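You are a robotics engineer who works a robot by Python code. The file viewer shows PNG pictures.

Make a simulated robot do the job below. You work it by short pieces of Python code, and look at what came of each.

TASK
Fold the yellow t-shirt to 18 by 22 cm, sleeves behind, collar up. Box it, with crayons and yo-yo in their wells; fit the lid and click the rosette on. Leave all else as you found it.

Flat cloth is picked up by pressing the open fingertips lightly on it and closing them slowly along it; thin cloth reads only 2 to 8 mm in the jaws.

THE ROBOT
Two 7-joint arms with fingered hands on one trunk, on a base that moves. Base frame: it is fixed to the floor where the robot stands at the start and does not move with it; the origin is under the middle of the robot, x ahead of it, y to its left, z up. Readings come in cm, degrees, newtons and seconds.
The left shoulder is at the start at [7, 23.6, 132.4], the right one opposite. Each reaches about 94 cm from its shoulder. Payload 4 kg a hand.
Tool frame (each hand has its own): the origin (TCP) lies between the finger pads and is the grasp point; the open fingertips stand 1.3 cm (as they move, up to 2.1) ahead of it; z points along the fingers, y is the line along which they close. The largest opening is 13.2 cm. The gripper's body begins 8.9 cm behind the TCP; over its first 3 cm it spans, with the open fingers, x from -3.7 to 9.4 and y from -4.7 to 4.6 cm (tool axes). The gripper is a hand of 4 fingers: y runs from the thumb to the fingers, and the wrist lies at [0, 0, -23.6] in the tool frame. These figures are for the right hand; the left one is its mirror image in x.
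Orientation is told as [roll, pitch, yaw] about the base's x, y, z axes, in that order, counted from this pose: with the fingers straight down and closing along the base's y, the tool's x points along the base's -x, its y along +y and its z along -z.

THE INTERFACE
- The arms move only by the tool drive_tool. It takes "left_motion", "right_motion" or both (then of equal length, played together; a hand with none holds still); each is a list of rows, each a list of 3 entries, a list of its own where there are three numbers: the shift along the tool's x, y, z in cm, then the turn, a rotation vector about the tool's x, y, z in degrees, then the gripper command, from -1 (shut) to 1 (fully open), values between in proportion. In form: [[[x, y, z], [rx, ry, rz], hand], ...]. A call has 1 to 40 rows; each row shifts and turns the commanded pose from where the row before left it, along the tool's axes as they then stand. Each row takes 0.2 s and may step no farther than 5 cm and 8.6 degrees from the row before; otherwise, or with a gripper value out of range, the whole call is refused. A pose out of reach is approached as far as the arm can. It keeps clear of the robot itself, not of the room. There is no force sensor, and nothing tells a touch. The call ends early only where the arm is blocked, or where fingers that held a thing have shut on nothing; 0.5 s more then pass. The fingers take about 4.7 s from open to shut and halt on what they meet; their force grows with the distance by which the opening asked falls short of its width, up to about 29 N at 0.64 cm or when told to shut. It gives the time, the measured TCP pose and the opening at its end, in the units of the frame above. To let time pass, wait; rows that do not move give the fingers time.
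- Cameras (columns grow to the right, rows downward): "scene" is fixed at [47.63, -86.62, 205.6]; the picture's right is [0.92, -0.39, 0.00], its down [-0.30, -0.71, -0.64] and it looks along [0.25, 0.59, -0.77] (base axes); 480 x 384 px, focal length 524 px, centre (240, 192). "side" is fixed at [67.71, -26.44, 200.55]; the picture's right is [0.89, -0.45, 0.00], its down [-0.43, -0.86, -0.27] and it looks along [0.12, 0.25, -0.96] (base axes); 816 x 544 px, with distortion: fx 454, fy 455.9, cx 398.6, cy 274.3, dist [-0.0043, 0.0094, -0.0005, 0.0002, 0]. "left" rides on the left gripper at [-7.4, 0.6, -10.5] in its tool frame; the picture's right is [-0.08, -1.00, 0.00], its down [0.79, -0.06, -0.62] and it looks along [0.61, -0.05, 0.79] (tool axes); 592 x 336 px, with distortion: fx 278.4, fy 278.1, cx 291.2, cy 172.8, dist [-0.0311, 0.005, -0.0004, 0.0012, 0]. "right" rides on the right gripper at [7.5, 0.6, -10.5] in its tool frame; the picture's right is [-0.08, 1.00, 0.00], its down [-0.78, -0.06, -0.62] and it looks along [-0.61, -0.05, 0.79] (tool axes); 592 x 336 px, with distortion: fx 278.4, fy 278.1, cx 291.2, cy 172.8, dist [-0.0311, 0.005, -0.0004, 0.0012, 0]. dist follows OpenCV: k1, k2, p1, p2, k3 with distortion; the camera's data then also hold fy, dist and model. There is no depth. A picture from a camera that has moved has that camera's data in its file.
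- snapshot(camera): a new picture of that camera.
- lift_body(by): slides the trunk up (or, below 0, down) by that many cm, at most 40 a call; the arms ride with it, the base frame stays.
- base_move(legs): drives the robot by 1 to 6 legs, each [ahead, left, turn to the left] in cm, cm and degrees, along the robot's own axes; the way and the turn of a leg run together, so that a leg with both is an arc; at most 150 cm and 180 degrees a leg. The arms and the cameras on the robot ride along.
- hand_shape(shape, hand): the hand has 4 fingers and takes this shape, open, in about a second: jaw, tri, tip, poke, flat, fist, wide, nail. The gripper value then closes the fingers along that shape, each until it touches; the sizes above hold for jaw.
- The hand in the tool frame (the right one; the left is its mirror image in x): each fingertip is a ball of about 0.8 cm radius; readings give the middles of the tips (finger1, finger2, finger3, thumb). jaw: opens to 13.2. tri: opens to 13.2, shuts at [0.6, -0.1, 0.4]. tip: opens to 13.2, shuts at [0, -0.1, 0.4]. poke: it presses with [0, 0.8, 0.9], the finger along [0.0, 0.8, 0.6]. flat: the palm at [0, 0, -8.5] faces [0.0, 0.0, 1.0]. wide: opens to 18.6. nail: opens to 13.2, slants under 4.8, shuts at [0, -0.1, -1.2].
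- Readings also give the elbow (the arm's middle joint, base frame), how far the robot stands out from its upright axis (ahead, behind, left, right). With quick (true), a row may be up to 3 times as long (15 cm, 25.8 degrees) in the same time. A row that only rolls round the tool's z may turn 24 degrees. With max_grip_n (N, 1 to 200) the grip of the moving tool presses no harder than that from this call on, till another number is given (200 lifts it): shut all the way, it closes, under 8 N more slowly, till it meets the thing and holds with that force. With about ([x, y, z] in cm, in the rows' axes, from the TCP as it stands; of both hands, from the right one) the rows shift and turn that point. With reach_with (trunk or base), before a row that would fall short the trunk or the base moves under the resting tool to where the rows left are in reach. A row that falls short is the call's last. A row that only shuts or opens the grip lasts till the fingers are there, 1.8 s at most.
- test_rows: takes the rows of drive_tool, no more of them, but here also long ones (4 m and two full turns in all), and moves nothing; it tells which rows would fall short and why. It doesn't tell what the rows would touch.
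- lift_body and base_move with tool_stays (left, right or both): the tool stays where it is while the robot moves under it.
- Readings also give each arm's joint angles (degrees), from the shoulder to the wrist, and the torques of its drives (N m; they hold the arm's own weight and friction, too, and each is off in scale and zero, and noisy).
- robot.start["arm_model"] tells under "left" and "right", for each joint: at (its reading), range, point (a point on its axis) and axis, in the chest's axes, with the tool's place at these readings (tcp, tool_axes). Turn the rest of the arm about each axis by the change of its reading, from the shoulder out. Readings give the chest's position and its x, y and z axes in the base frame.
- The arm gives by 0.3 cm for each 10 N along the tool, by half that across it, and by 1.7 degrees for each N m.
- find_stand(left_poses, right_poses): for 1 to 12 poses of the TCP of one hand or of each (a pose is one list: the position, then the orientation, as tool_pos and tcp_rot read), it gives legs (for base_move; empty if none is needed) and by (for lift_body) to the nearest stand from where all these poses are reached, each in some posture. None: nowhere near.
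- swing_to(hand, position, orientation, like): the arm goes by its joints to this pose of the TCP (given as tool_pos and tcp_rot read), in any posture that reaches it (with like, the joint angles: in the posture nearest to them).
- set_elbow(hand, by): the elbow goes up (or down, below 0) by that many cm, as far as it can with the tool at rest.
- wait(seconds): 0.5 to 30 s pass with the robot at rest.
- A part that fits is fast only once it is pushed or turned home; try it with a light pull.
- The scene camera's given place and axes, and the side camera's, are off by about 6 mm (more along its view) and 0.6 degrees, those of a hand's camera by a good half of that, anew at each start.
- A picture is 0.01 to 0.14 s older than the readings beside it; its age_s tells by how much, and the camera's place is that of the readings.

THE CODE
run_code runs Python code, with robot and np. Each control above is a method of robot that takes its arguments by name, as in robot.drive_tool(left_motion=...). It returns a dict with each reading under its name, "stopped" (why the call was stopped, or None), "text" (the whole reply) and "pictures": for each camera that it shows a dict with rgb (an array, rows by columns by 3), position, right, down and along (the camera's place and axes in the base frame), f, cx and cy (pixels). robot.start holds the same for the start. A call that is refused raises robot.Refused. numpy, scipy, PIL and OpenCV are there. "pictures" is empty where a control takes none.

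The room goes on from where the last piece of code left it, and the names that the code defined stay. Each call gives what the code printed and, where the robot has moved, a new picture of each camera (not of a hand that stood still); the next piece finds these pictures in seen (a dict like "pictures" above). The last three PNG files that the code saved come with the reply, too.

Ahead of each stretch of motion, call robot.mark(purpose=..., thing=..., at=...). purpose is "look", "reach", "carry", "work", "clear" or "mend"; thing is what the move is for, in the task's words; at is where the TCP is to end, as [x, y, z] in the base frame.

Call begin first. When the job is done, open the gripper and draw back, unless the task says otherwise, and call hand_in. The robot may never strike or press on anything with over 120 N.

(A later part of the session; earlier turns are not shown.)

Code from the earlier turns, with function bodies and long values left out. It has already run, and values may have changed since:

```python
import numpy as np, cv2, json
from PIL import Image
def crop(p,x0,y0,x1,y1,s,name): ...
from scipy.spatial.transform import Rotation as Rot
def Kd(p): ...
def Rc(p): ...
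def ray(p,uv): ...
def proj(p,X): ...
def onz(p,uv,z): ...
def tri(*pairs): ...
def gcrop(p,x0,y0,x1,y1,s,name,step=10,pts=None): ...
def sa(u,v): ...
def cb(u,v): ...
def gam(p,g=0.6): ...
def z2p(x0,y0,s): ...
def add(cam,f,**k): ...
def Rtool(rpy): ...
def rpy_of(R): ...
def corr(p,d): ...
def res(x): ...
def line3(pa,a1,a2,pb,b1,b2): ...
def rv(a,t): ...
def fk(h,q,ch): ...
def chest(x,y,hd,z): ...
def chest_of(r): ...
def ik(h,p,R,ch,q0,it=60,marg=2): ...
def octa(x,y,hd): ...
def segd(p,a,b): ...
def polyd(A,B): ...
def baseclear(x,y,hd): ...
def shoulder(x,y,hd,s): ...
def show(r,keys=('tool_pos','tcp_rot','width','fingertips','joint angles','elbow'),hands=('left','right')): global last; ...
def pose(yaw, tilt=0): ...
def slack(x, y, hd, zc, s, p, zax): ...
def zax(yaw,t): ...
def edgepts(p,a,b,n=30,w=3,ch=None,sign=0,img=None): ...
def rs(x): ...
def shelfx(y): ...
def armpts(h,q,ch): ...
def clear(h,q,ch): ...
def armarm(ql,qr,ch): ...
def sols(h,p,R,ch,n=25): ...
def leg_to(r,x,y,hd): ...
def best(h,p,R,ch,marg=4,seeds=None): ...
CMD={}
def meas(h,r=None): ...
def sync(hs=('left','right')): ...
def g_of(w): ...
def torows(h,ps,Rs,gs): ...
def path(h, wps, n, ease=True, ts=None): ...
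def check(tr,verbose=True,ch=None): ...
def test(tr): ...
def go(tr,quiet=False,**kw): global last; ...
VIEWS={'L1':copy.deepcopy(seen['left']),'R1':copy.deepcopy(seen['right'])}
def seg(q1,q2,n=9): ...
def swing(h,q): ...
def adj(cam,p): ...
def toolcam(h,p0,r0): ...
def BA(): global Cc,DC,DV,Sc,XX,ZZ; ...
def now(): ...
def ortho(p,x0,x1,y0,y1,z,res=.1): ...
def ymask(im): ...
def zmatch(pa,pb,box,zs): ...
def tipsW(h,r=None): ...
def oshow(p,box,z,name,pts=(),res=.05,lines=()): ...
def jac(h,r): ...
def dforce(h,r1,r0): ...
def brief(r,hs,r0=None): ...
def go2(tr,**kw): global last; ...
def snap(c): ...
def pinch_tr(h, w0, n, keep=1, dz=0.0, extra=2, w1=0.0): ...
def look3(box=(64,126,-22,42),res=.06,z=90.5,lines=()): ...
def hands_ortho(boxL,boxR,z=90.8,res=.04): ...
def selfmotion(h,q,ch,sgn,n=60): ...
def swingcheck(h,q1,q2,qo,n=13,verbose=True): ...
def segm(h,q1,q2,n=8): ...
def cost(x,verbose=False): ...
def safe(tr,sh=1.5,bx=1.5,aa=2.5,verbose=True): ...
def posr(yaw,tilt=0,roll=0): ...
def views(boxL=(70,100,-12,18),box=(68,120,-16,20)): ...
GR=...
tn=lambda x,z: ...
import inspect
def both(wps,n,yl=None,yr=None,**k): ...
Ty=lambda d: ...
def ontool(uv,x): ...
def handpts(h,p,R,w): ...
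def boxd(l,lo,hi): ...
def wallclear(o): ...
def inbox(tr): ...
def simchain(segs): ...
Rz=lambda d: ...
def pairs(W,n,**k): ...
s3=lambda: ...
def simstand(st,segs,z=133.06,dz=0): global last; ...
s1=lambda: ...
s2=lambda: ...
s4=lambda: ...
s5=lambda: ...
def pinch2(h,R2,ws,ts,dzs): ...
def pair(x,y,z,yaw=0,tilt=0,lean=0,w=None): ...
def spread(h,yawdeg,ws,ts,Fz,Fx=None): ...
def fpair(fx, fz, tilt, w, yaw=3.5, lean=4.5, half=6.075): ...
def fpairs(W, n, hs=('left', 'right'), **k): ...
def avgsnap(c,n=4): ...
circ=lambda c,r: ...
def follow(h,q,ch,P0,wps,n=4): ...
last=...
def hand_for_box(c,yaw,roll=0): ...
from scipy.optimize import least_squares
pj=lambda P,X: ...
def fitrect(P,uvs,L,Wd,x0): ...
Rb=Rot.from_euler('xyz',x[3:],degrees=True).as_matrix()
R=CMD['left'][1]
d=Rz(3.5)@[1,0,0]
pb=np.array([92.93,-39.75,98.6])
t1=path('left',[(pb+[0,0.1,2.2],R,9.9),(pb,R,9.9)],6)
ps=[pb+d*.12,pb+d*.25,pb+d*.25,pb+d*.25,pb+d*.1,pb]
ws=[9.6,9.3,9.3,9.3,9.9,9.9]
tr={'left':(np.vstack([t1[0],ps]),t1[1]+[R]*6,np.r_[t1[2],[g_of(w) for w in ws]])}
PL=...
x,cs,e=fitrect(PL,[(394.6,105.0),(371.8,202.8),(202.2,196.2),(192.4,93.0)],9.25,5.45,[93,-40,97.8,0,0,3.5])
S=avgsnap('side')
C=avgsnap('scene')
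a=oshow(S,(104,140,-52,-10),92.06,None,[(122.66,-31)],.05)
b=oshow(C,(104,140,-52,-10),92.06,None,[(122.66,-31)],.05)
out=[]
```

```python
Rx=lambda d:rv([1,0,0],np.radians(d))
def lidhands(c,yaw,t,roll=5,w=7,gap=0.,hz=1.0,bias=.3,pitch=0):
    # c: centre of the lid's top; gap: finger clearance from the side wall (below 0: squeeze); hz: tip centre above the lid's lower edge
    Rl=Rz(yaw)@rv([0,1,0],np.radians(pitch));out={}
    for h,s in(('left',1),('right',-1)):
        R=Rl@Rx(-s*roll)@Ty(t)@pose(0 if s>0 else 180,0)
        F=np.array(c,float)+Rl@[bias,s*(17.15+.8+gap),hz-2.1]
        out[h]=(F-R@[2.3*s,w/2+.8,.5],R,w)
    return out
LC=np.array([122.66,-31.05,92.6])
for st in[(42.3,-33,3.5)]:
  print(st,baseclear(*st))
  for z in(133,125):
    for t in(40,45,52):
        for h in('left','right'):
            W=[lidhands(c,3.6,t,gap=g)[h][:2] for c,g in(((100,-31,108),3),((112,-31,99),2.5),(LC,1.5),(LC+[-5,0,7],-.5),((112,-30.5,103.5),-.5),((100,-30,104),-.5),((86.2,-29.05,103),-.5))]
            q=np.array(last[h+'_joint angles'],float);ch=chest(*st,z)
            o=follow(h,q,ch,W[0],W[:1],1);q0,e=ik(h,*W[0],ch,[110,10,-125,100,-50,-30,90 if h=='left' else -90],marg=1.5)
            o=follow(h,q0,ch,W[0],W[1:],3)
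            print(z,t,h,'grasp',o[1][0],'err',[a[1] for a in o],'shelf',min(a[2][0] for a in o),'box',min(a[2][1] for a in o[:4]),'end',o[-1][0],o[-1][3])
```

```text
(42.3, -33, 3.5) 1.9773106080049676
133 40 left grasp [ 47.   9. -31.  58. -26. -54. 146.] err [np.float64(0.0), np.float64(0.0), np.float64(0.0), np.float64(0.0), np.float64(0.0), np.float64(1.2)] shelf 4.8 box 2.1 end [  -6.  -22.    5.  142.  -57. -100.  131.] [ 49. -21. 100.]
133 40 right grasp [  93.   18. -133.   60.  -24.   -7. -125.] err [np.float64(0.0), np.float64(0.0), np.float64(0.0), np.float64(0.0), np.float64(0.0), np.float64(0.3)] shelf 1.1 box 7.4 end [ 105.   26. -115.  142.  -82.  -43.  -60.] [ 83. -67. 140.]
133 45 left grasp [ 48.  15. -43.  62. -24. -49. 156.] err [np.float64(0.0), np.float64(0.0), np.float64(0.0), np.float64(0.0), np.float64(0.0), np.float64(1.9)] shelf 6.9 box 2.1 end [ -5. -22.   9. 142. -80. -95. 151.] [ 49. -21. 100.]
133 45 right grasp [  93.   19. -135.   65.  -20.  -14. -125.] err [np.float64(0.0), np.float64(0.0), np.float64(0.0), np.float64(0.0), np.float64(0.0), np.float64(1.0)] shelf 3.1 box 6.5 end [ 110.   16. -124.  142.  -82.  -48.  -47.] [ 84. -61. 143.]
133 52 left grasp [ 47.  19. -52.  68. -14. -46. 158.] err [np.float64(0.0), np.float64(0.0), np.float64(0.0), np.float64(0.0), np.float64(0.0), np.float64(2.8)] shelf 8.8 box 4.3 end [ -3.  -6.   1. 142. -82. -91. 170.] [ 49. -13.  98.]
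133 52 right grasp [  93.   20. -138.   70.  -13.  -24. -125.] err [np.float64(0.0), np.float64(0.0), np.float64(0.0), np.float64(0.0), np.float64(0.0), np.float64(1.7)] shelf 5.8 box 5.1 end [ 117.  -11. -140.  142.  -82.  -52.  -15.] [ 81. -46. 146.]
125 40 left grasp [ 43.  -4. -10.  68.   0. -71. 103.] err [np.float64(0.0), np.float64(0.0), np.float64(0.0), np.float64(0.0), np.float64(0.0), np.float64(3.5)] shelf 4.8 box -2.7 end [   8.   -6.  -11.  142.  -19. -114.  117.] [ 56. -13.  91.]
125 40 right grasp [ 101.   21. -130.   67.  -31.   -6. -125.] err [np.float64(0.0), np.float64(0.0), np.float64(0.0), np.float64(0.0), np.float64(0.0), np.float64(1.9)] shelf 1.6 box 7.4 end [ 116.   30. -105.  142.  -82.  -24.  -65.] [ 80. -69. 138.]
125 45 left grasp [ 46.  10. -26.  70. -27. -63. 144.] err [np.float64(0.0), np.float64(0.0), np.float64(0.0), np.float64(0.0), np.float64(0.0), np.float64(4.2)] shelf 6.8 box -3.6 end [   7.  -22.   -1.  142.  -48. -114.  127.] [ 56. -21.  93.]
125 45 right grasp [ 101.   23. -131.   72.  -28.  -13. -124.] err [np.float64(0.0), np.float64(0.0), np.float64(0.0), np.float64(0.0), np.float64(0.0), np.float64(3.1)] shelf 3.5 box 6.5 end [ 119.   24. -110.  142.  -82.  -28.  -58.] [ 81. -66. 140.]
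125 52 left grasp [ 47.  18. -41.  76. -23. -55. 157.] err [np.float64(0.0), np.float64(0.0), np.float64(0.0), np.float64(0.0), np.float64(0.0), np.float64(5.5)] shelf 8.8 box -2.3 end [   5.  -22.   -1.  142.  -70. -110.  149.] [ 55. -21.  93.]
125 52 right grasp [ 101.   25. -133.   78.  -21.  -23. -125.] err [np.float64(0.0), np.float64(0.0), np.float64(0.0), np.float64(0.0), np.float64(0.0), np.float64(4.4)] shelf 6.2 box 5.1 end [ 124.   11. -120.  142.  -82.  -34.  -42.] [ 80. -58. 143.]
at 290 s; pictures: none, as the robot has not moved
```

```python
for xb in(34,36,38):
  st=(xb,-33.2,3.5)
  for t in(45,49):
    for h in('left','right'):
        W=[lidhands(c,3.6,t,gap=g)[h][:2] for c,g in(((100,-31,108),3),((112,-31,101),2.5),(LC,1.5),(LC+[-5,0,7],-.5),((112,-30.5,103.5),-.5),((100,-30,104),-.5),((86.2,-29.05,103.5),-.5),((86.2,-29.05,100.3),-.5))]
        ch=chest(*st,133);q0,e=ik(h,*W[0],ch,[105,25,-125,115,-50,-30,100 if h=='left' else -100],marg=1.5)
        o=follow(h,q0,ch,W[0],W[1:],3)
        print(xb,t,h,'start',q0.round(0),'grasp',o[1][0],'err',max(a[1] for a in o),'shelf',min(a[2][0] for a in o),'box',min(a[2][1] for a in o[:4]),'end',o[-2][0],o[-2][3])
gcrop(S,520,380,720,520,5,'a.png');gcrop(C,340,240,480,384,7,'b.png')
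```

```text
34 45 left start [ 33. -11.  12. 104. -82. -95. 162.] grasp [ 66.  -6. -16.  10.  -4. -31. 113.] err 25.8 shelf -4.3 box 7.2 end [ 86.  -1. -24.   4. -82. -62. 170.] [ 74.  -9. 134.]
34 45 right start [ 115.   40. -126.  110.  -44.  -28. -114.] grasp [  78.    2. -130.   17.  -21.   10. -134.] err 0.0 shelf 4.5 box 7.8 end [ 109.   31. -121.  131.  -65.  -46.  -82.] [ 73. -70. 142.]
34 49 left start [ 30.   0.   0. 108. -77. -86. 170.] grasp [ 63.   2. -48.  24. -16. -29. 149.] err 0.0 shelf 7.9 box 6.3 end [  5.  -3.  -0. 134. -67. -89. 159.] [ 46. -11.  99.]
34 49 right start [ 115.   41. -127.  113.  -41.  -34. -115.] grasp [  81.    8. -129.   30.  -18.   -1. -133.] err 0.0 shelf 6.1 box 7.0 end [ 109.   28. -123.  133.  -67.  -52.  -76.] [ 74. -68. 142.]
36 45 left start [ 30. -16.  15. 109. -81. -98. 155.] grasp [ 60.   5. -44.  33. -21. -37. 149.] err 0.0 shelf 6.8 box 7.2 end [  3. -22.  11. 136. -73. -95. 144.] [ 47. -21. 101.]
36 45 right start [ 116.   41. -126.  114.  -45.  -30. -112.] grasp [  84.   10. -129.   37.  -22.   -1. -133.] err 0.0 shelf 4.1 box 7.8 end [ 111.   28. -123.  135.  -67.  -47.  -74.] [ 76. -68. 143.]
36 49 left start [ 28.  -7.   7. 112. -82. -91. 167.] grasp [ 57.   8. -48.  40. -17. -36. 152.] err 0.0 shelf 7.9 box 6.3 end [  1.  -5.   1. 137. -67. -89. 157.] [ 46. -12.  98.]
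36 49 right start [ 116.   42. -127.  117.  -43.  -36. -112.] grasp [  85.   13. -129.   43.  -18.   -8. -132.] err 0.0 shelf 5.7 box 7.0 end [ 109.   25. -124.  136.  -73.  -53.  -67.] [ 76. -67. 142.]
38 45 left start [  27.  -21.   18.  114.  -81. -100.  150.] grasp [ 55.   9. -44.  45. -22. -42. 152.] err 0.0 shelf 6.8 box 4.5 end [ -1. -22.  10. 140. -69. -95. 141.] [ 47. -21. 101.]
38 45 right start [ 117.   42. -126.  118.  -47.  -32. -110.] grasp [  87.   15. -128.   48.  -22.   -7. -131.] err 0.0 shelf 3.7 box 7.8 end [ 112.   25. -124.  138.  -71.  -48.  -66.] [ 78. -66. 144.]
38 49 left start [ 25. -13.  12. 116. -82. -94. 160.] grasp [ 54.  12. -48.  50. -18. -40. 154.] err 0.0 shelf 7.9 box 6.3 end [ -2.  -6.   2. 141. -66. -89. 155.] [ 46. -13.  98.]
38 49 right start [ 116.   42. -127.  121.  -45.  -38. -110.] grasp [  87.   16. -129.   53.  -18.  -13. -131.] err 0.0 shelf 5.4 box 7.0 end [ 109.   21. -124.  139.  -79.  -53.  -56.] [ 79. -64. 143.]
at 290 s; pictures: a.png, b.png
```

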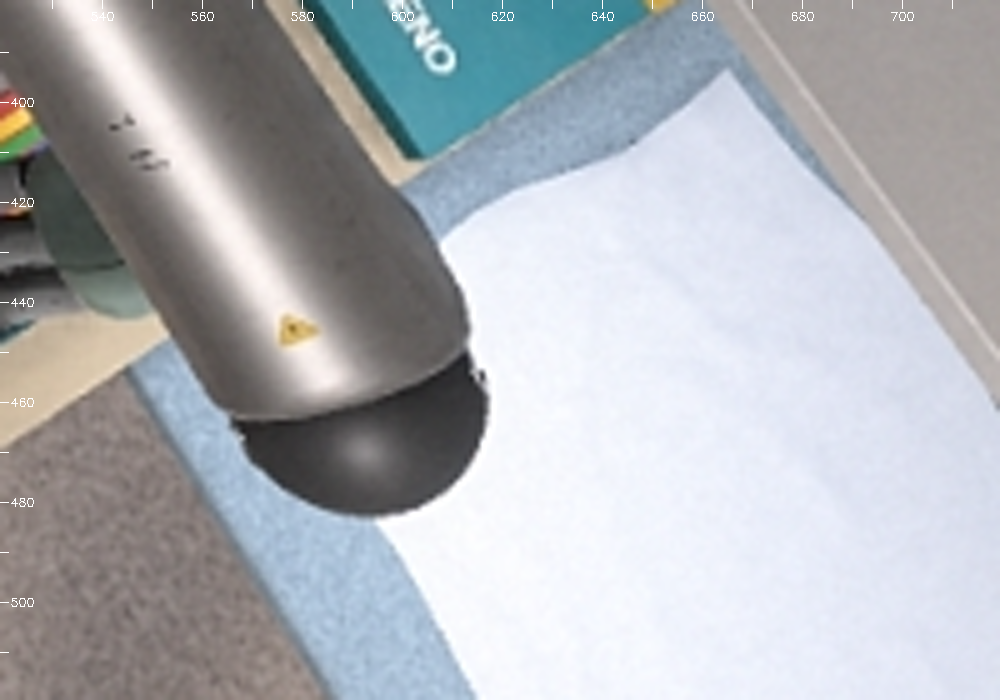

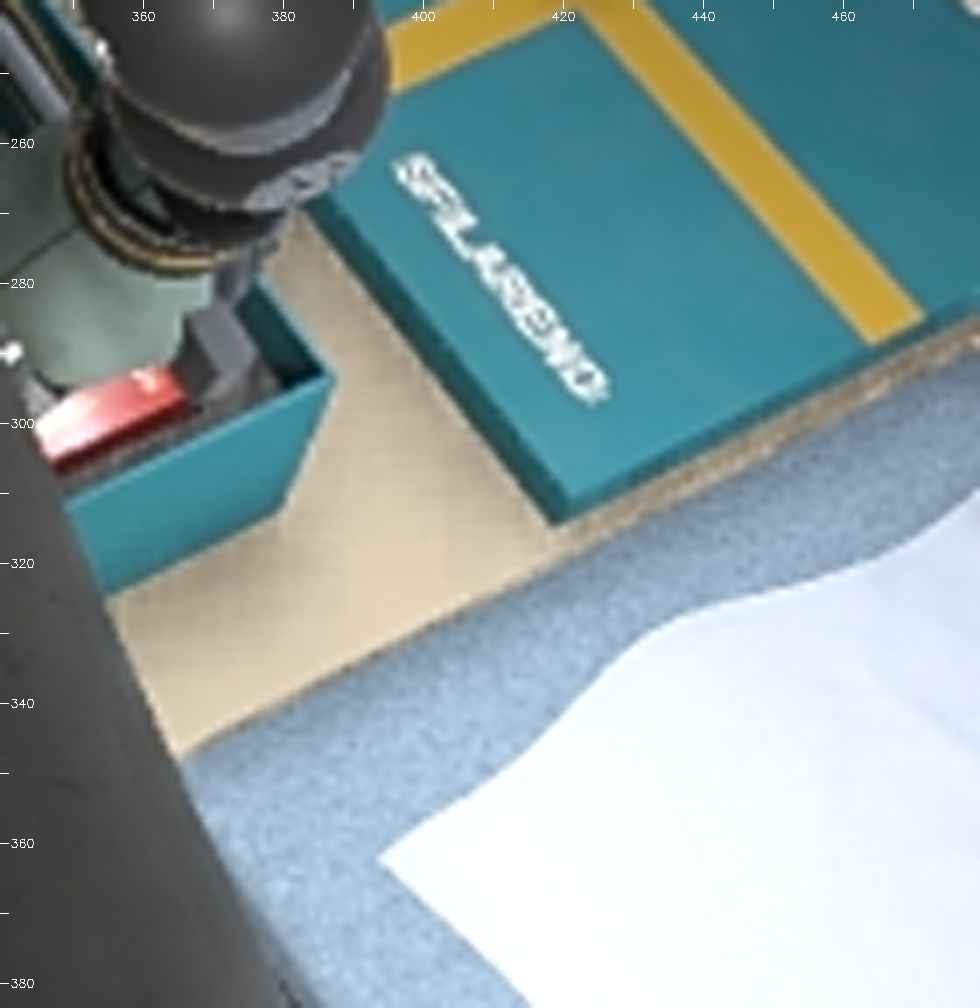

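```python
p,R=CMD['left']
tr={'left':path('left',[(p+[-.15,0,3],R,9.9),((92,-36,105),pose(84,4),9.5),((91,-28,108),pose(68,0),9)],9)}
inbox(tr)
if safe(tr,bx=.5,aa=1.5):
    robot.mark(purpose='clear',thing='crayons',at=[91,-28,108])
    r=go2(tr)
    if not r['stopped']:
        robot.mark(purpose='reach',thing='lid',at=[122,-18,94.5])
        r=robot.base_move(legs=[leg_to(last,37.5,-33.2,3.5)]);print(r['stopped'])
        r=robot.hand_shape(shape='jaw',hand='left');last=r;sync();GR['left']=1.
        print(r['robot x, y, heading'],r['chest position'],r['left_joint angles'],r['right_joint angles'],r['right_elbow'],r['left_elbow'])
        print(CMD['left'][0],rpy_of(CMD['left'][1]),CMD['right'][0],rpy_of(CMD['right'][1]))
```

```text
left {'front': 12.3, 'back': 0.7, 'left': 12.9, 'right': 2.1, 'insert': 2.1}
left err 0.0 shelf,box [8.5 7.6] ymax 2.7 qend [ 124.   25. -124.  112.  -62.   22.  -20.] step 2.4 5.8
arm-arm 12.0 | every row is in reach | OK
None
[37.18, -33.22, 3.8] [37.46, -33.29, 133.09] [124.1, 26.0, -122.8, 113.3, -62.9, 21.2, -19.3] [130.8, 39.4, -124.4, 142.7, -62.0, 13.4, -5.4] [69.5, -74.87, 150.41] [69.4, 5.29, 149.81]
[ 84.53 -17.52 108.04] [-0.1  0.1 80.8] [ 73.15 -48.97 106.99] [ -0.2  -0.1 106.4]
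at 296 s; pictures: scene, right, left, side
```

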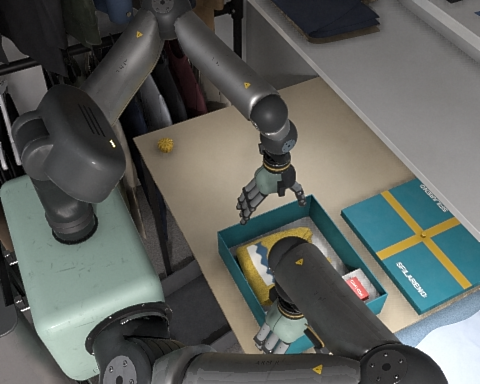

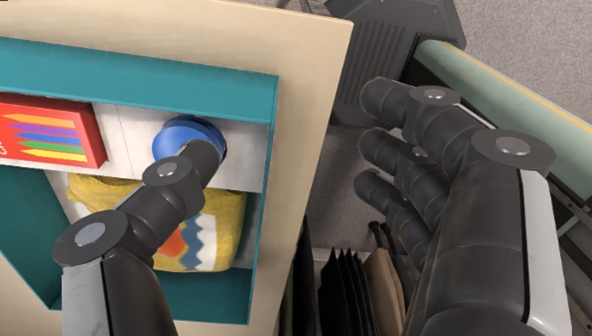

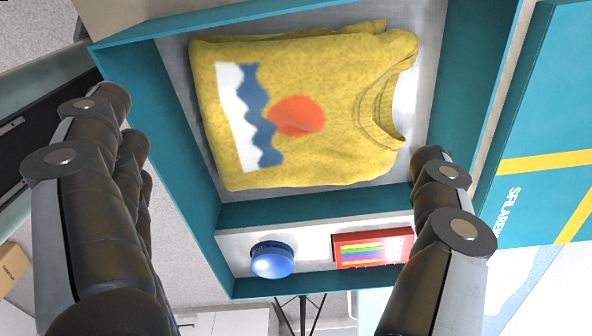

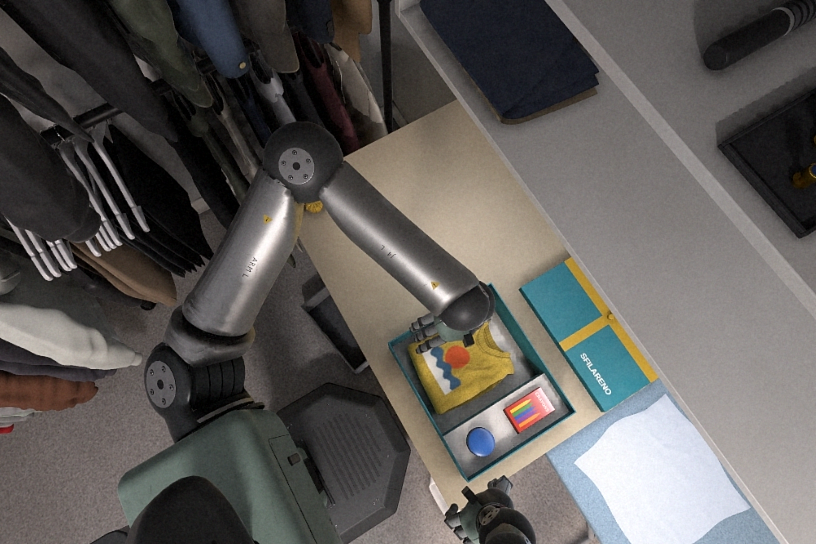

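```python
SB=avgsnap('side',6);CB=avgsnap('scene',6);LB=avgsnap('left',3);RB=avgsnap('right',3)
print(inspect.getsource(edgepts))
def corners(P,cs,z,r=2.5,res=.02):
    return np.hstack([oshow(P,(c[0]-r,c[0]+r,c[1]-r,c[1]+r),z,None,[],res,[list(cs)+[cs[0]]]) for c in cs])
RIM=[(71.4,-13.4),(98.9,-11.7),(100.9,-44.6),(73.5,-46.5)]
LIDC=[(107.5,-14.7),(121.58,-13.85),(123.74,-48.0),(109.66,-48.86)]
Image.fromarray(np.vstack([corners(SB,RIM,99.45),corners(CB,RIM,99.45),corners(SB,LIDC,92.06),corners(CB,LIDC,92.06)])).save('a.png')
```

```text
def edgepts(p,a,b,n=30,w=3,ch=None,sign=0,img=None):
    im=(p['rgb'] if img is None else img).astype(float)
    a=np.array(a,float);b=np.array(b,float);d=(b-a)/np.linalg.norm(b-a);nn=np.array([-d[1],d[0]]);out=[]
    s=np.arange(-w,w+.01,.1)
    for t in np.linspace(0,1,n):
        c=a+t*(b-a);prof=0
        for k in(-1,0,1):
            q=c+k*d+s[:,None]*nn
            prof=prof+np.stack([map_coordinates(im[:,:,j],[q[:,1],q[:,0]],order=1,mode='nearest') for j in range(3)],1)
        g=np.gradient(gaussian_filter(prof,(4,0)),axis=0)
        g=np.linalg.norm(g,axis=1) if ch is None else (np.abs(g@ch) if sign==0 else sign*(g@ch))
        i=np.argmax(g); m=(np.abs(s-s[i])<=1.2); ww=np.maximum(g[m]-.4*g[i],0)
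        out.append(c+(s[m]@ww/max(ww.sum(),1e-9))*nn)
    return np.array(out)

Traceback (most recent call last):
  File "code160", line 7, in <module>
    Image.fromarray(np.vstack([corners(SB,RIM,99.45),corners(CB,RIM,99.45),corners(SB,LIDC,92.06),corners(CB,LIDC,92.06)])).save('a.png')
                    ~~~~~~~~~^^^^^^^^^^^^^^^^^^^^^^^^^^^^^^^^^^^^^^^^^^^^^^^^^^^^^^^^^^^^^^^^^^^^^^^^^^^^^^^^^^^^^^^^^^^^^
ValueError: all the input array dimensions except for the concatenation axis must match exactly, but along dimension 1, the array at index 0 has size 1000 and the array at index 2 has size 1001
at 296 s; pictures: none, as the robot has not moved
```

```python
def corners(P,cs,z,r=2.5,res=.02):
    return np.hstack([cv2.resize(oshow(P,(c[0]-r,c[0]+r,c[1]-r,c[1]+r),z,None,[],res,[list(cs)+[cs[0]]]),(250,250)) for c in cs])
Image.fromarray(np.vstack([corners(SB,RIM,99.45),corners(CB,RIM,99.45),corners(SB,LIDC,92.06),corners(CB,LIDC,92.06)])).save('a.png')
def edgeline(P,A,B,z,t0=.1,t1=.9,w=2,**k):
    A=np.array([*A,z]);B=np.array([*B,z]);e=edgepts(P,pj(P,A+(B-A)*t0),pj(P,A+(B-A)*t1),n=24,w=w,**k)
    return np.array([onz(P,u,z)[:2] for u in e])
def boxframe(X,c=(86.2,-29.05),a=3.5): return (np.array(X)-c)@Rz(a)[:2,:2]
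tealch=np.array([-1.,.5,.5])
for nm,P in(('side',SB),('scene',CB)):
    for en,A,B,ax in(('left',0,1,1),('back',1,2,0),('right',2,3,1),('front',3,0,0)):
        l=boxframe(edgeline(P,RIM[A],RIM[B],99.45,ch=tealch));print(nm,'rim',en,np.round(np.percentile(l[:,ax],[25,50,75]),2),'slope %.2f'%np.degrees(np.polyfit(l[:,1-ax],l[:,ax],1)[0]))
    for en,A,B,ax in(('left',0,1,1),('right',2,3,1),('front',3,0,0)):
        l=boxframe(edgeline(P,LIDC[A],LIDC[B],92.06,t1=.8 if en=='left' else .9,t0=.2 if en=='right' else .1,ch=None if en=='front' else tealch),(122.66,-31.0),3.6);print(nm,'lid',en,np.round(np.percentile(l[:,ax],[25,50,75]),2),'slope %.2f'%np.degrees(np.polyfit(l[:,1-ax],l[:,ax],1)[0]))
```

```text
side rim left [16.37 16.62 16.79] slope 0.59
side rim back [13.94 13.94 13.96] slope -0.05
side rim right [-16.71 -16.69 -16.67] slope 0.25
side rim front [-13.98 -13.97 -13.95] slope -0.11
side lid left [17.09 17.11 17.11] slope 0.18
side lid right [-17.1  -17.09 -17.08] slope 0.25
side lid front [-14.29 -14.27 -14.25] slope -0.11
scene rim left [16.49 16.52 16.56] slope 0.42
scene rim back [13.9  13.91 13.93] slope -0.14
scene rim right [-16.76 -16.56 -16.44] slope 0.69
scene rim front [-13.63 -13.55 -13.54] slope 0.19
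scene lid left [17.17 17.18 17.19] slope 0.22
scene lid right [-17.29 -17.29 -17.28] slope -0.18
scene lid front [-14.28 -14.26 -14.24] slope -0.13
at 296 s; pictures: a.png
```

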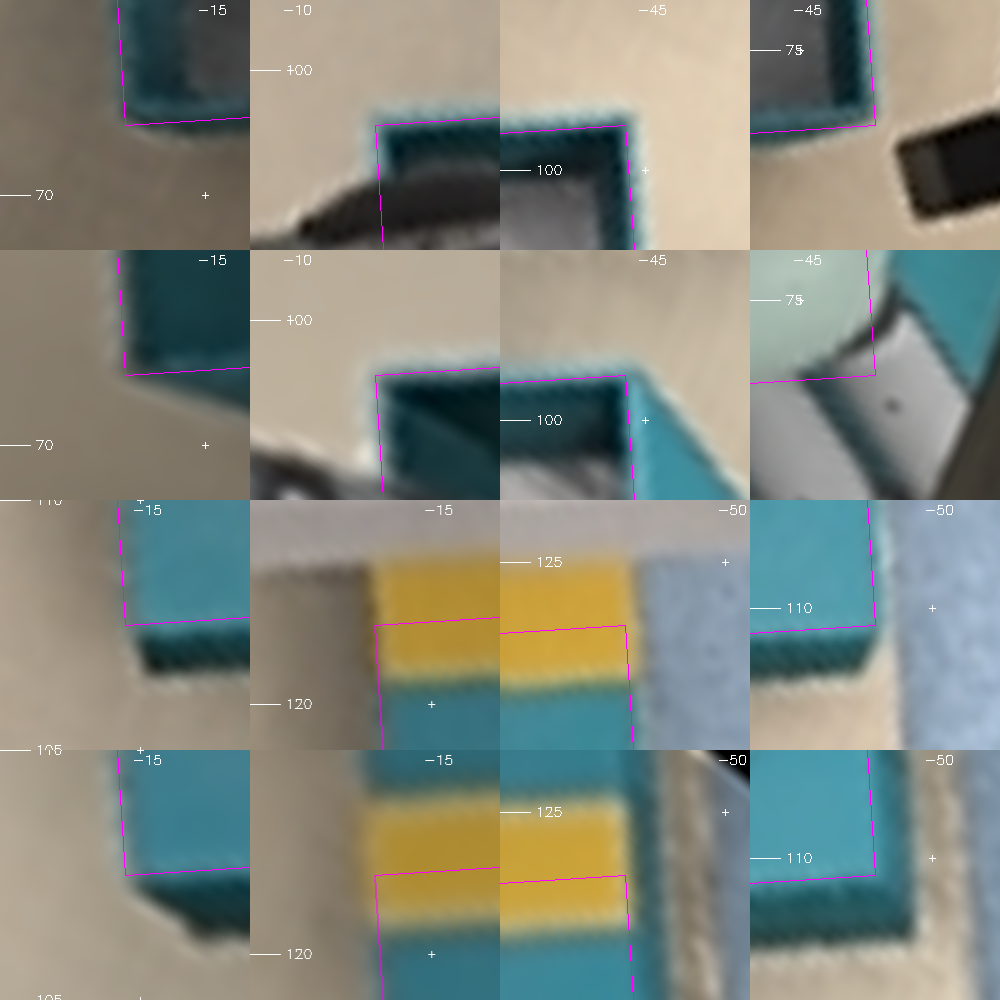

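```python
LC=np.array([122.66,-31.05,92.6])
def LH(c,gap,t=48,yaw=3.6,**k): 
    k={'roll':2,'w':7,'hz':1.4,'bias':.3,**k};return lidhands(c,yaw,t,gap=gap,**k)
A=LH((101,-32,109),2.5,40);B=LH((114,-31.5,100),2.3);D=LH(LC+[0,0,.9],1.3)
tr={'left':path('left',[((91,-15,109),Ty(18)@pose(48,0),10.5),A['left'],B['left'],D['left']],21),
    'right':path('right',[((86,-47.5,108.5),Ty(18)@pose(142,0),7),A['right'],B['right'],D['right']],21)}
inbox(tr)
if safe(tr,sh=2,bx=2,aa=2.5):
    r=go2(tr);brief(r,['left','right']);print(r['left_joint angles'],r['right_joint angles'],r['right_elbow'],r['left_elbow']);print(tipsW('left'),tipsW('right'))
```

```text
left {'front': 8.8, 'back': 7.9, 'left': 6.4, 'right': 24.1, 'insert': 17.9}
right {'front': 6.5, 'back': 8.3, 'left': 31.6, 'right': 6.5, 'insert': 9.8}
left err 0.0 shelf,box [4.5 7.1] ymax 12.2 qend [  90.    2. -143.   44.  -22.   -7. -116.] step 4.2 10.2
right err 0.0 shelf,box [4.4 7.7] ymax -42.1 qend [  90.   11. -138.   48.  -19.   -8. -124.] step 4.1 10.1
arm-arm 21.2 | every row is in reach | NOT OK
at 296 s; pictures: scene, side
```

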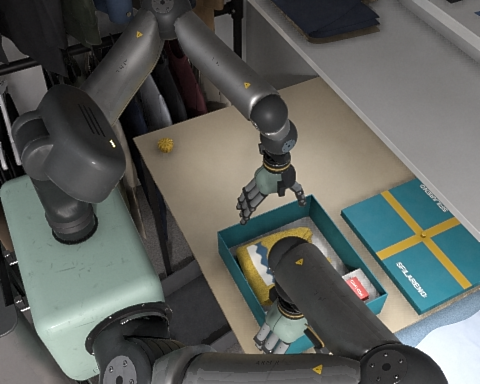

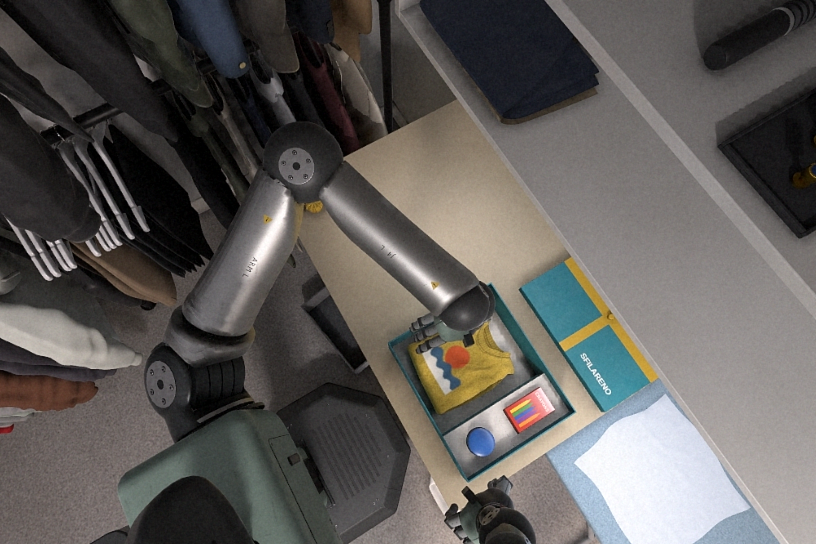

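```python
tr={'left':path('left',[((91,-15,109),Ty(18)@pose(48,0),10.5),A['left'],B['left'],D['left']],27),
    'right':path('right',[((86,-47.5,108.5),Ty(18)@pose(142,0),7),A['right'],B['right'],D['right']],27)}
if safe(tr,sh=2,bx=2,aa=2.5):
    robot.mark(purpose='reach',thing='lid',at=[122,-18,94.5])
    r=go2(tr);brief(r,['left','right']);print(r['left_joint angles'],r['right_joint angles'],r['right_elbow'],r['left_elbow']);print(tipsW('left'),tipsW('right'))
```

```text
left err 0.0 shelf,box [4.6 7.1] ymax 12.2 qend [  90.    2. -143.   44.  -21.   -6. -116.] step 3.3 8.0
right err 0.0 shelf,box [4.5 7.7] ymax -42.1 qend [  90.   11. -138.   48.  -19.   -8. -124.] step 3.2 8.0
arm-arm 21.2 | every row is in reach | OK
left cmdz 94.99 d [0.08 0.03 0.06] w 6.96 f2 [0.   4.36 0.49] th [-0.02 -4.37  0.38] tipz [94.59 94.95] F 
right cmdz 94.99 d [0.04 0.09 0.02] w 6.96 f2 [-0.02  4.21  0.62] th [-0.01 -4.44  0.4 ] tipz [94.45 94.87] F 
[86.3, 7.6, -124.8, 46.1, -26.5, -14.2, -132.1] [86.7, 15.9, -123.4, 50.8, -23.5, -13.7, -137.2] [79.81, -61.2, 129.4] [76.9, -5.11, 129.09]
[[124.92 -11.46  96.25]
 [123.35 -11.57  94.59]
 [121.86 -11.75  92.99]
 [123.83 -20.28  94.95]] [[127.37 -49.92  96.25]
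 [125.84 -50.01  94.45]
 [124.19 -50.06  92.81]
 [125.1  -41.4   94.87]]
at 302 s; pictures: scene, right, left, side
```

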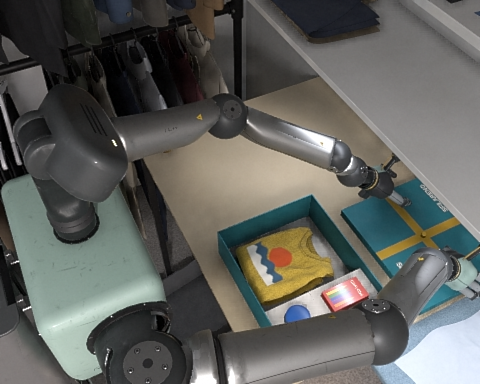

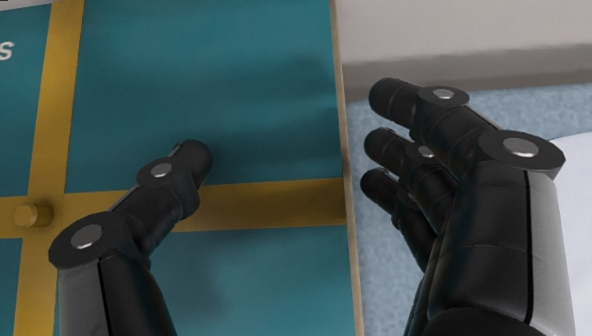

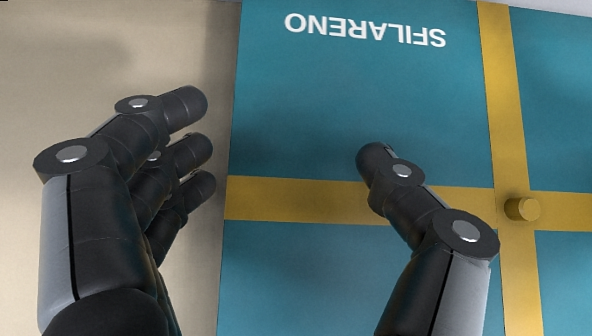

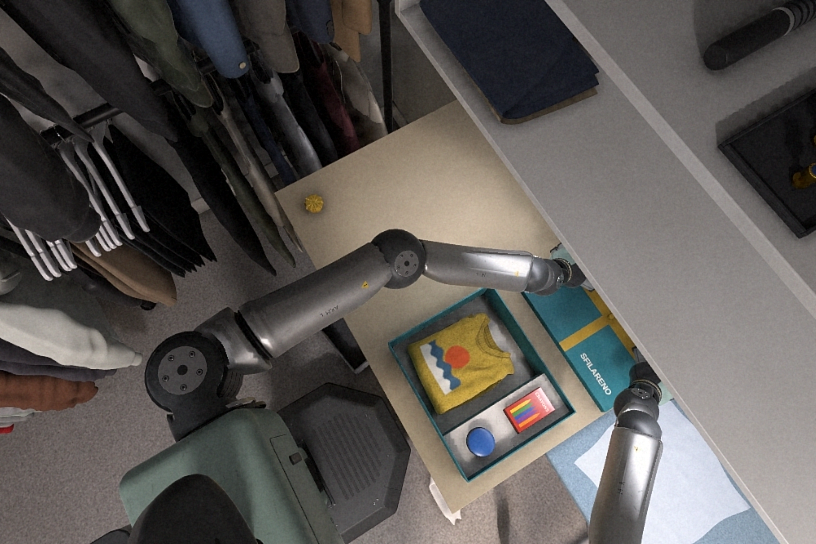

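```python
PL=avgsnap('left');PR=avgsnap('right');VIEWS['Llid']=PL;VIEWS['Rlid']=PR
yel=np.array([1.,.5,-1.5])
def line3(P,a,b,z,**k):
    e=edgepts(P,a,b,n=20,w=4,**k);return np.array([onz(P,u,z)[:2] for u in e])
def lf(X): return boxframe(X,(122.66,-31.05),3.6)
def summ(l,ax): 
    c=np.polyfit(l[:,1-ax],l[:,ax],1);return round(float(np.median(l[:,ax])),2),round(float(np.degrees(c[0])),2)
for z in(92.2,92.6,93.0):
    o={'edge':summ(lf(line3(PL,(242,10),(229,165),z)),1),'edge2':summ(lf(line3(PL,(223,230),(217,325),z)),1),'ribL':summ(lf(line3(PL,(478,10),(493,175),z,ch=yel)),1),'ribR':summ(lf(line3(PL,(510,15),(530,180),z,ch=yel)),1),
       'far':summ(lf(line3(PL,(235,175),(360,181),z,ch=yel)),0),'near':summ(lf(line3(PL,(230,220),(380,225),z,ch=yel)),0)}
    print('L',z,o)
    o={'edge':summ(lf(line3(PR,(330,10),(341,165),z,ch=tealch)),1),'edge2':summ(lf(line3(PR,(347,232),(354,325),z,ch=tealch)),1),'ribR':summ(lf(line3(PR,(77,10),(65,180),z,ch=yel)),1),'ribL':summ(lf(line3(PR,(47,15),(29,185),z,ch=yel)),1),
       'far':summ(lf(line3(PR,(215,184),(338,178),z,ch=yel)),0),'near':summ(lf(line3(PR,(200,231),(340,224),z,ch=yel)),0)}
    print('R',z,o)
print(lf(tipsW('left')[:,:2]),lf(tipsW('right')[:,:2]))
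print('scene ribbon',[summ(lf(edgeline(CB,*[(Rz(3.6)[:2,:2]@np.array(q)+[122.66,-31.05]) for q in ab],92.06,w=3,ch=yel)),ax) for ab,ax in((((1.2,3),(1.2,16)),0),(((-1.2,3),(-1.2,16)),0),(((-13,1.2),(-3,1.2)),1),(((-13,-1.2),(-3,-1.2)),1))])
```

```text
L 92.2 {'edge': (18.09, 0.38), 'edge2': (18.0, 0.95), 'ribL': (1.88, 0.58), 'ribR': (-0.6, 0.56), 'far': (1.1, -0.52), 'near': (-1.38, -0.62)}
R 92.2 {'edge': (-17.56, -0.25), 'edge2': (-17.52, -0.12), 'ribR': (-1.24, 0.8), 'ribL': (1.23, -0.02), 'far': (1.0, 0.13), 'near': (-1.5, 0.2)}
L 92.6 {'edge': (18.03, 0.38), 'edge2': (17.94, 0.95), 'ribL': (2.23, 0.58), 'ribR': (-0.18, 0.56), 'far': (1.04, -0.52), 'near': (-1.38, -0.62)}
R 92.6 {'edge': (-17.51, -0.25), 'edge2': (-17.48, -0.12), 'ribR': (-1.63, 0.8), 'ribL': (0.77, -0.02), 'far': (0.94, 0.13), 'near': (-1.5, 0.2)}
L 93.0 {'edge': (17.97, 0.38), 'edge2': (17.88, 0.95), 'ribL': (2.58, 0.58), 'ribR': (0.23, 0.56), 'far': (0.98, -0.52), 'near': (-1.37, -0.62)}
R 93.0 {'edge': (-17.46, -0.25), 'edge2': (-17.43, -0.12), 'ribR': (-2.02, 0.8), 'ribL': (0.31, -0.02), 'far': (0.88, 0.13), 'near': (-1.49, 0.2)}
[[ 3.49 19.41]
 [ 1.91 19.4 ]
 [ 0.41 19.31]
 [ 1.84 10.68]] [[  3.52 -19.13]
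 [  1.98 -19.13]
 [  0.33 -19.06]
 [  1.78 -10.49]]
scene ribbon [(1.45, -0.11), (-1.02, -0.09), (1.38, -0.03), (-1.1, 0.18)]
at 302 s; pictures: none, as the robot has not moved
```

```python
r0=last;ex=Rz(3.6)@[1,0,0];ey=Rz(3.6)@[0,1,0];ez=np.array([0,0,1.])
pl,Rl_=CMD['left'];pr,Rr_=CMD['right']
tr={'left':path('left',[(pl-.15*ex-1.05*ez-.1*ey,Rl_),(pl-.15*ex-1.12*ez-1.3*ey,Rl_)],7),'right':path('right',[(pr-.15*ex-.93*ez+.3*ey,Rr_),(pr-.15*ex-.98*ez+1.55*ey,Rr_)],7)}
if safe(tr,sh=2,bx=2,aa=2.5):
    r=go2(tr);brief(r,['left','right'],r0);print(r['left_fingertips'],r['right_fingertips']);print(np.c_[lf(tipsW('left')[:,:2]),tipsW('left')[:,2]],np.c_[lf(tipsW('right')[:,:2]),tipsW('right')[:,2]])
```

```text
left err 0.0 shelf,box [8.5 7.4] ymax -0.2 qend [  84.    4. -125.   41.  -26.  -13. -132.] step 0.4 0.0
right err 0.0 shelf,box [8.5 7.6] ymax -40.6 qend [  85.   13. -123.   47.  -23.  -13. -137.] step 0.4 0.0
arm-arm 18.4 | every row is in reach | OK
left cmdz 93.87 d [0.09 0.17 0.03] w 7.1 f2 [0.   4.36 0.49] th [-0.02 -4.37  0.38] tipz [93.45 93.78] F [-6.  4.  2.]
right cmdz 94.01 d [ 0.04 -0.04  0.01] w 7.1 f2 [-0.02  4.21  0.62] th [-0.01 -4.44  0.4 ] tipz [93.47 93.87] F [ 4. -1. -2.]
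[[-2.29, 4.32, 0.55], [0.0, 4.36, 0.49], [2.37, 4.7, 0.46], [-0.02, -4.37, 0.38]] [[2.35, 4.16, 0.55], [-0.02, 4.21, 0.62], [-2.27, 4.65, 0.49], [-0.01, -4.44, 0.4]]
[[ 3.36 18.24 95.11]
 [ 1.78 18.24 93.45]
 [ 0.17 18.53 91.7 ]
 [ 1.71  9.51 93.78]] [[  3.36 -17.7   95.27]
 [  1.82 -17.71  93.47]
 [  0.22 -18.11  91.87]
 [  1.62  -9.06  93.87]]
at 304 s; pictures: scene, right, left, side
```

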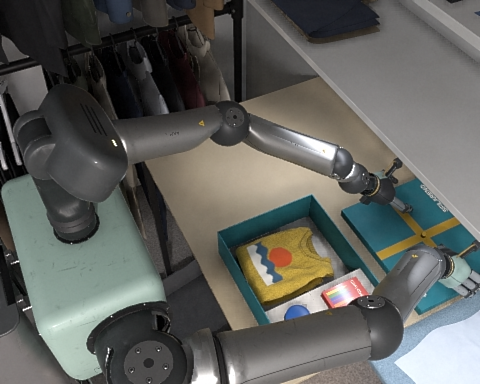

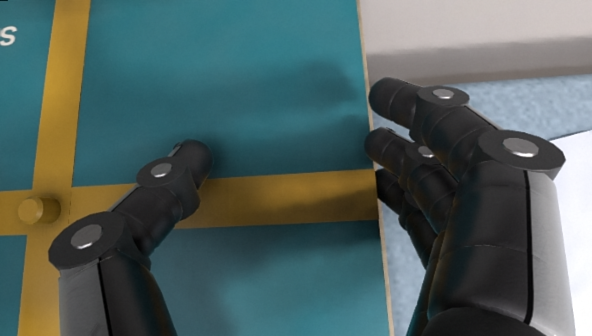

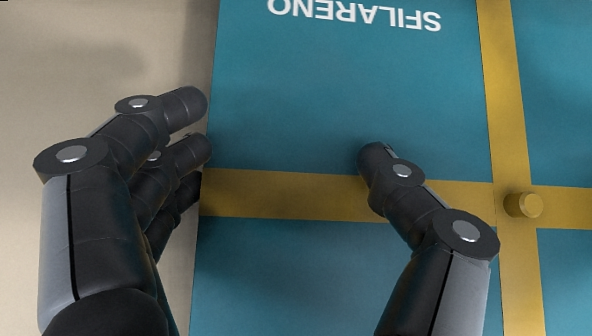

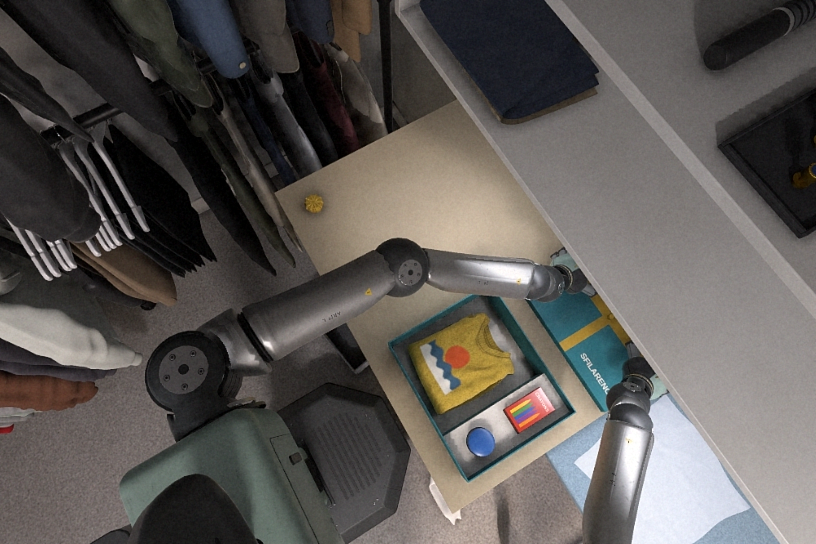

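```python
r1=last
pl,Rl_=CMD['left'];pr,Rr_=CMD['right']
tr={'left':path('left',[(pl-.3*ey+.05*ez,Rl_),(pl-.3*ey+2*ez-.5*ex,Rl_)],7,ts=[.35,1]),'right':path('right',[(pr+.3*ey+.05*ez,Rr_),(pr+.3*ey+2*ez-.5*ex,Rr_)],7,ts=[.35,1])}
if safe(tr,sh=2,bx=2,aa=2.5):
    robot.mark(purpose='carry',thing='lid',at=[86.2,-16,102])
    r=go2(tr);brief(r,['left','right'],r0);print(r['left_fingertips'],r['right_fingertips'])
    S=avgsnap('side');C=avgsnap('scene')
    a=oshow(S,(104,140,-52,-10),94.06,None,[(122.16,-31.03)],.05);b=oshow(C,(104,140,-52,-10),94.06,None,[(122.16,-31.03)],.05);Image.fromarray(np.hstack([a,b])).save('a.png')
```

```text
left err 0.0 shelf,box [7.6 7.4] ymax -0.4 qend [  87.    6. -124.   46.  -28.  -15. -131.] step 0.6 0.0
right err 0.0 shelf,box [7.5 7.6] ymax -40.3 qend [  87.   15. -123.   52.  -25.  -15. -136.] step 0.6 0.0
arm-arm 17.7 | every row is in reach | OK
left cmdz 95.87 d [ 0.12  0.52 -0.08] w 7.03 f2 [0.   4.36 0.49] th [-0.02 -4.37  0.38] tipz [95.36 95.65] F [ 2.  8. -3.]
right cmdz 96.01 d [ 0.16 -0.39 -0.05] w 7.03 f2 [-0.02  4.21  0.62] th [-0.01 -4.44  0.4 ] tipz [95.42 95.8 ] F [11. -4. -7.]
[[-2.29, 4.32, 0.55], [0.0, 4.36, 0.49], [2.35, 4.49, 0.46], [-0.02, -4.37, 0.38]] [[2.35, 4.16, 0.55], [-0.02, 4.21, 0.62], [-2.29, 4.49, 0.58], [-0.01, -4.44, 0.4]]
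at 306 s; pictures: scene, right, left, side, a.png
```

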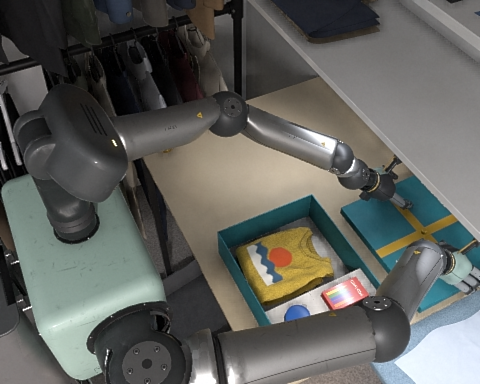

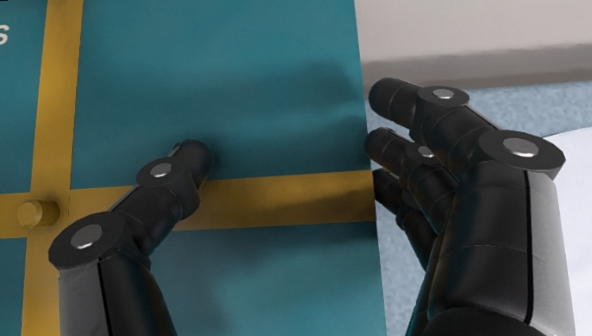

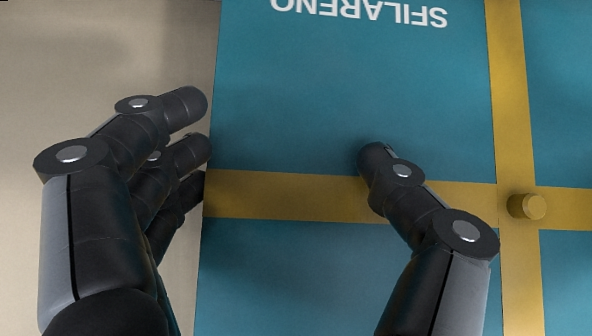

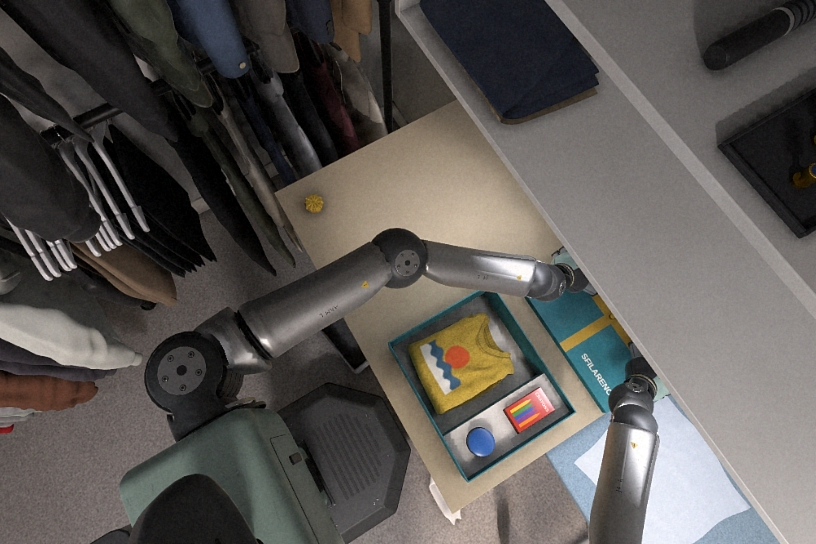

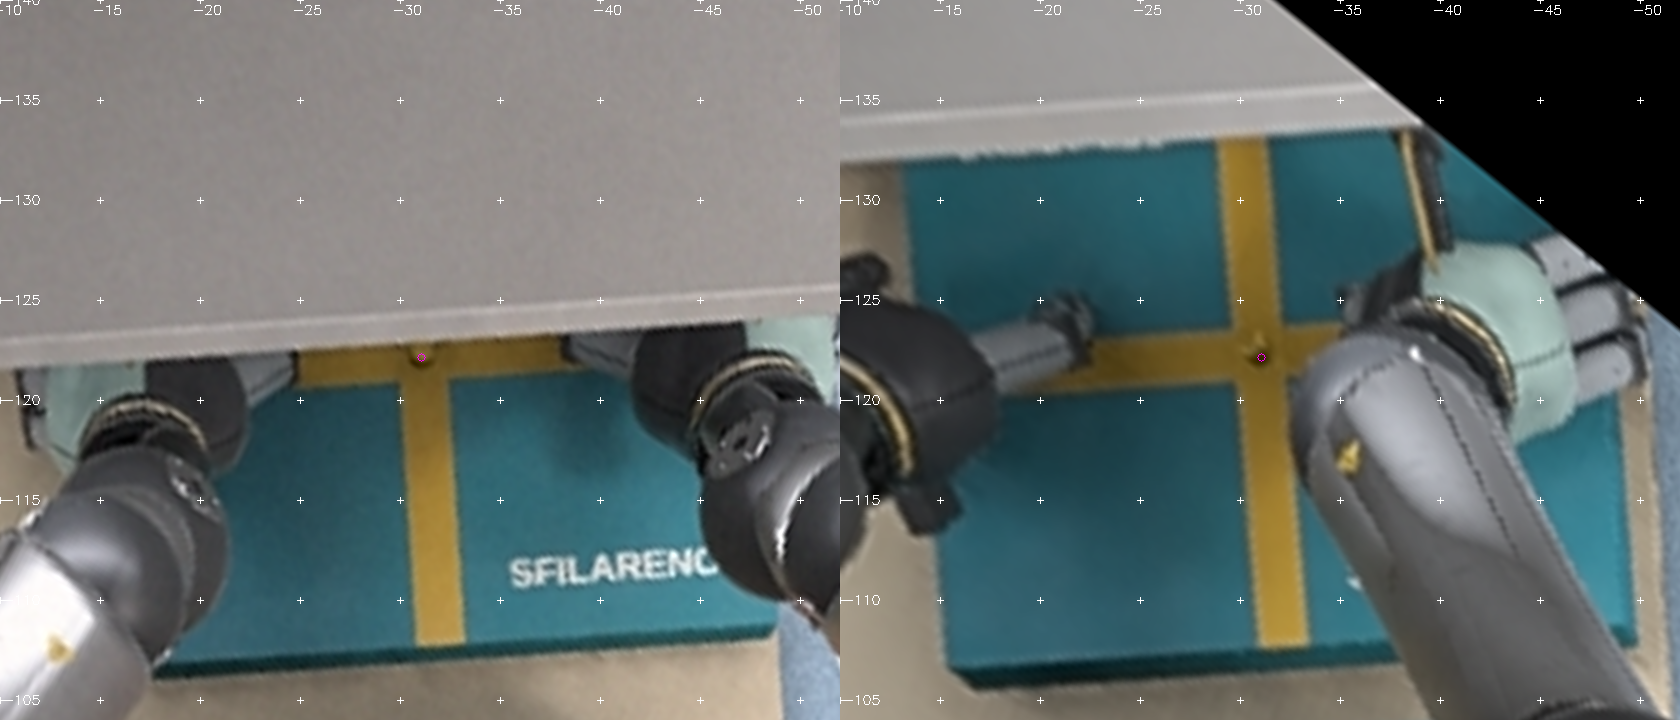

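```python
pl,Rl_=CMD['left'];pr,Rr_=CMD['right']
ds=[np.array(d) for d in((-3.2,.1,4.8),(-7.2,.3,8.9),(-20,1.1,9.8),(-32,1.85,9.3),(-36.1,2.0,8.5))]
tr={'left':path('left',[(pl+d,Rl_) for d in ds],24),'right':path('right',[(pr+d,Rr_) for d in ds],24)}
dd=tr['left'][0]-pl;print('front edge x / lower edge z',[(round(107.9+d[0],1),round(91.96+d[2],1)) for d in dd[4:10]])
if safe(tr,sh=1.5,bx=2,aa=2.5):
    r=go2(tr);brief(r,['left','right']);print(r['left_fingertips'],r['right_fingertips']);print(r['left_joint angles'],r['right_joint angles'],r['right_elbow'],r['left_elbow'],r['chest position'])
```

```text
front edge x / lower edge z [(np.float64(104.3), np.float64(97.3)), (np.float64(103.1), np.float64(98.9)), (np.float64(101.8), np.float64(100.3)), (np.float64(100.3), np.float64(100.9)), (np.float64(98.5), np.float64(101.2)), (np.float64(96.5), np.float64(101.4))]
left err 0.0 shelf,box [3.8 8.2] ymax 14.4 qend [ 108.   26. -123.  138.  -78.  -53.  -65.] step 2.2 0.0
right err 0.0 shelf,box [3.8 8.4] ymax -36.5 qend [ 107.   20. -122.  137.  -82.  -51.  -58.] step 2.2 0.0
arm-arm 13.7 | every row is in reach | OK
left cmdz 104.37 d [-0.03  0.46 -0.13] w 6.96 f2 [0.   4.36 0.49] th [-0.02 -4.37  0.38] tipz [103.78 104.13] F 
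right cmdz 104.51 d [ 0.08 -0.1   0.05] w 6.92 f2 [-0.02  4.21  0.62] th [-0.01 -4.44  0.4 ] tipz [104.   104.42] F 
[[-2.29, 4.32, 0.55], [0.0, 4.36, 0.49], [2.36, 4.31, 0.52], [-0.02, -4.37, 0.38]] [[2.35, 4.16, 0.55], [-0.02, 4.21, 0.62], [-2.34, 4.23, 0.46], [-0.01, -4.44, 0.4]]
[111.2, 25.2, -127.0, 139.2, -74.6, -52.7, -64.5] [113.5, 16.0, -128.0, 137.6, -76.3, -49.4, -55.3] [77.91, -61.5, 144.9] [72.59, 5.11, 143.0] [37.43, -33.21, 132.99]
at 311 s; pictures: scene, right, left, side
```

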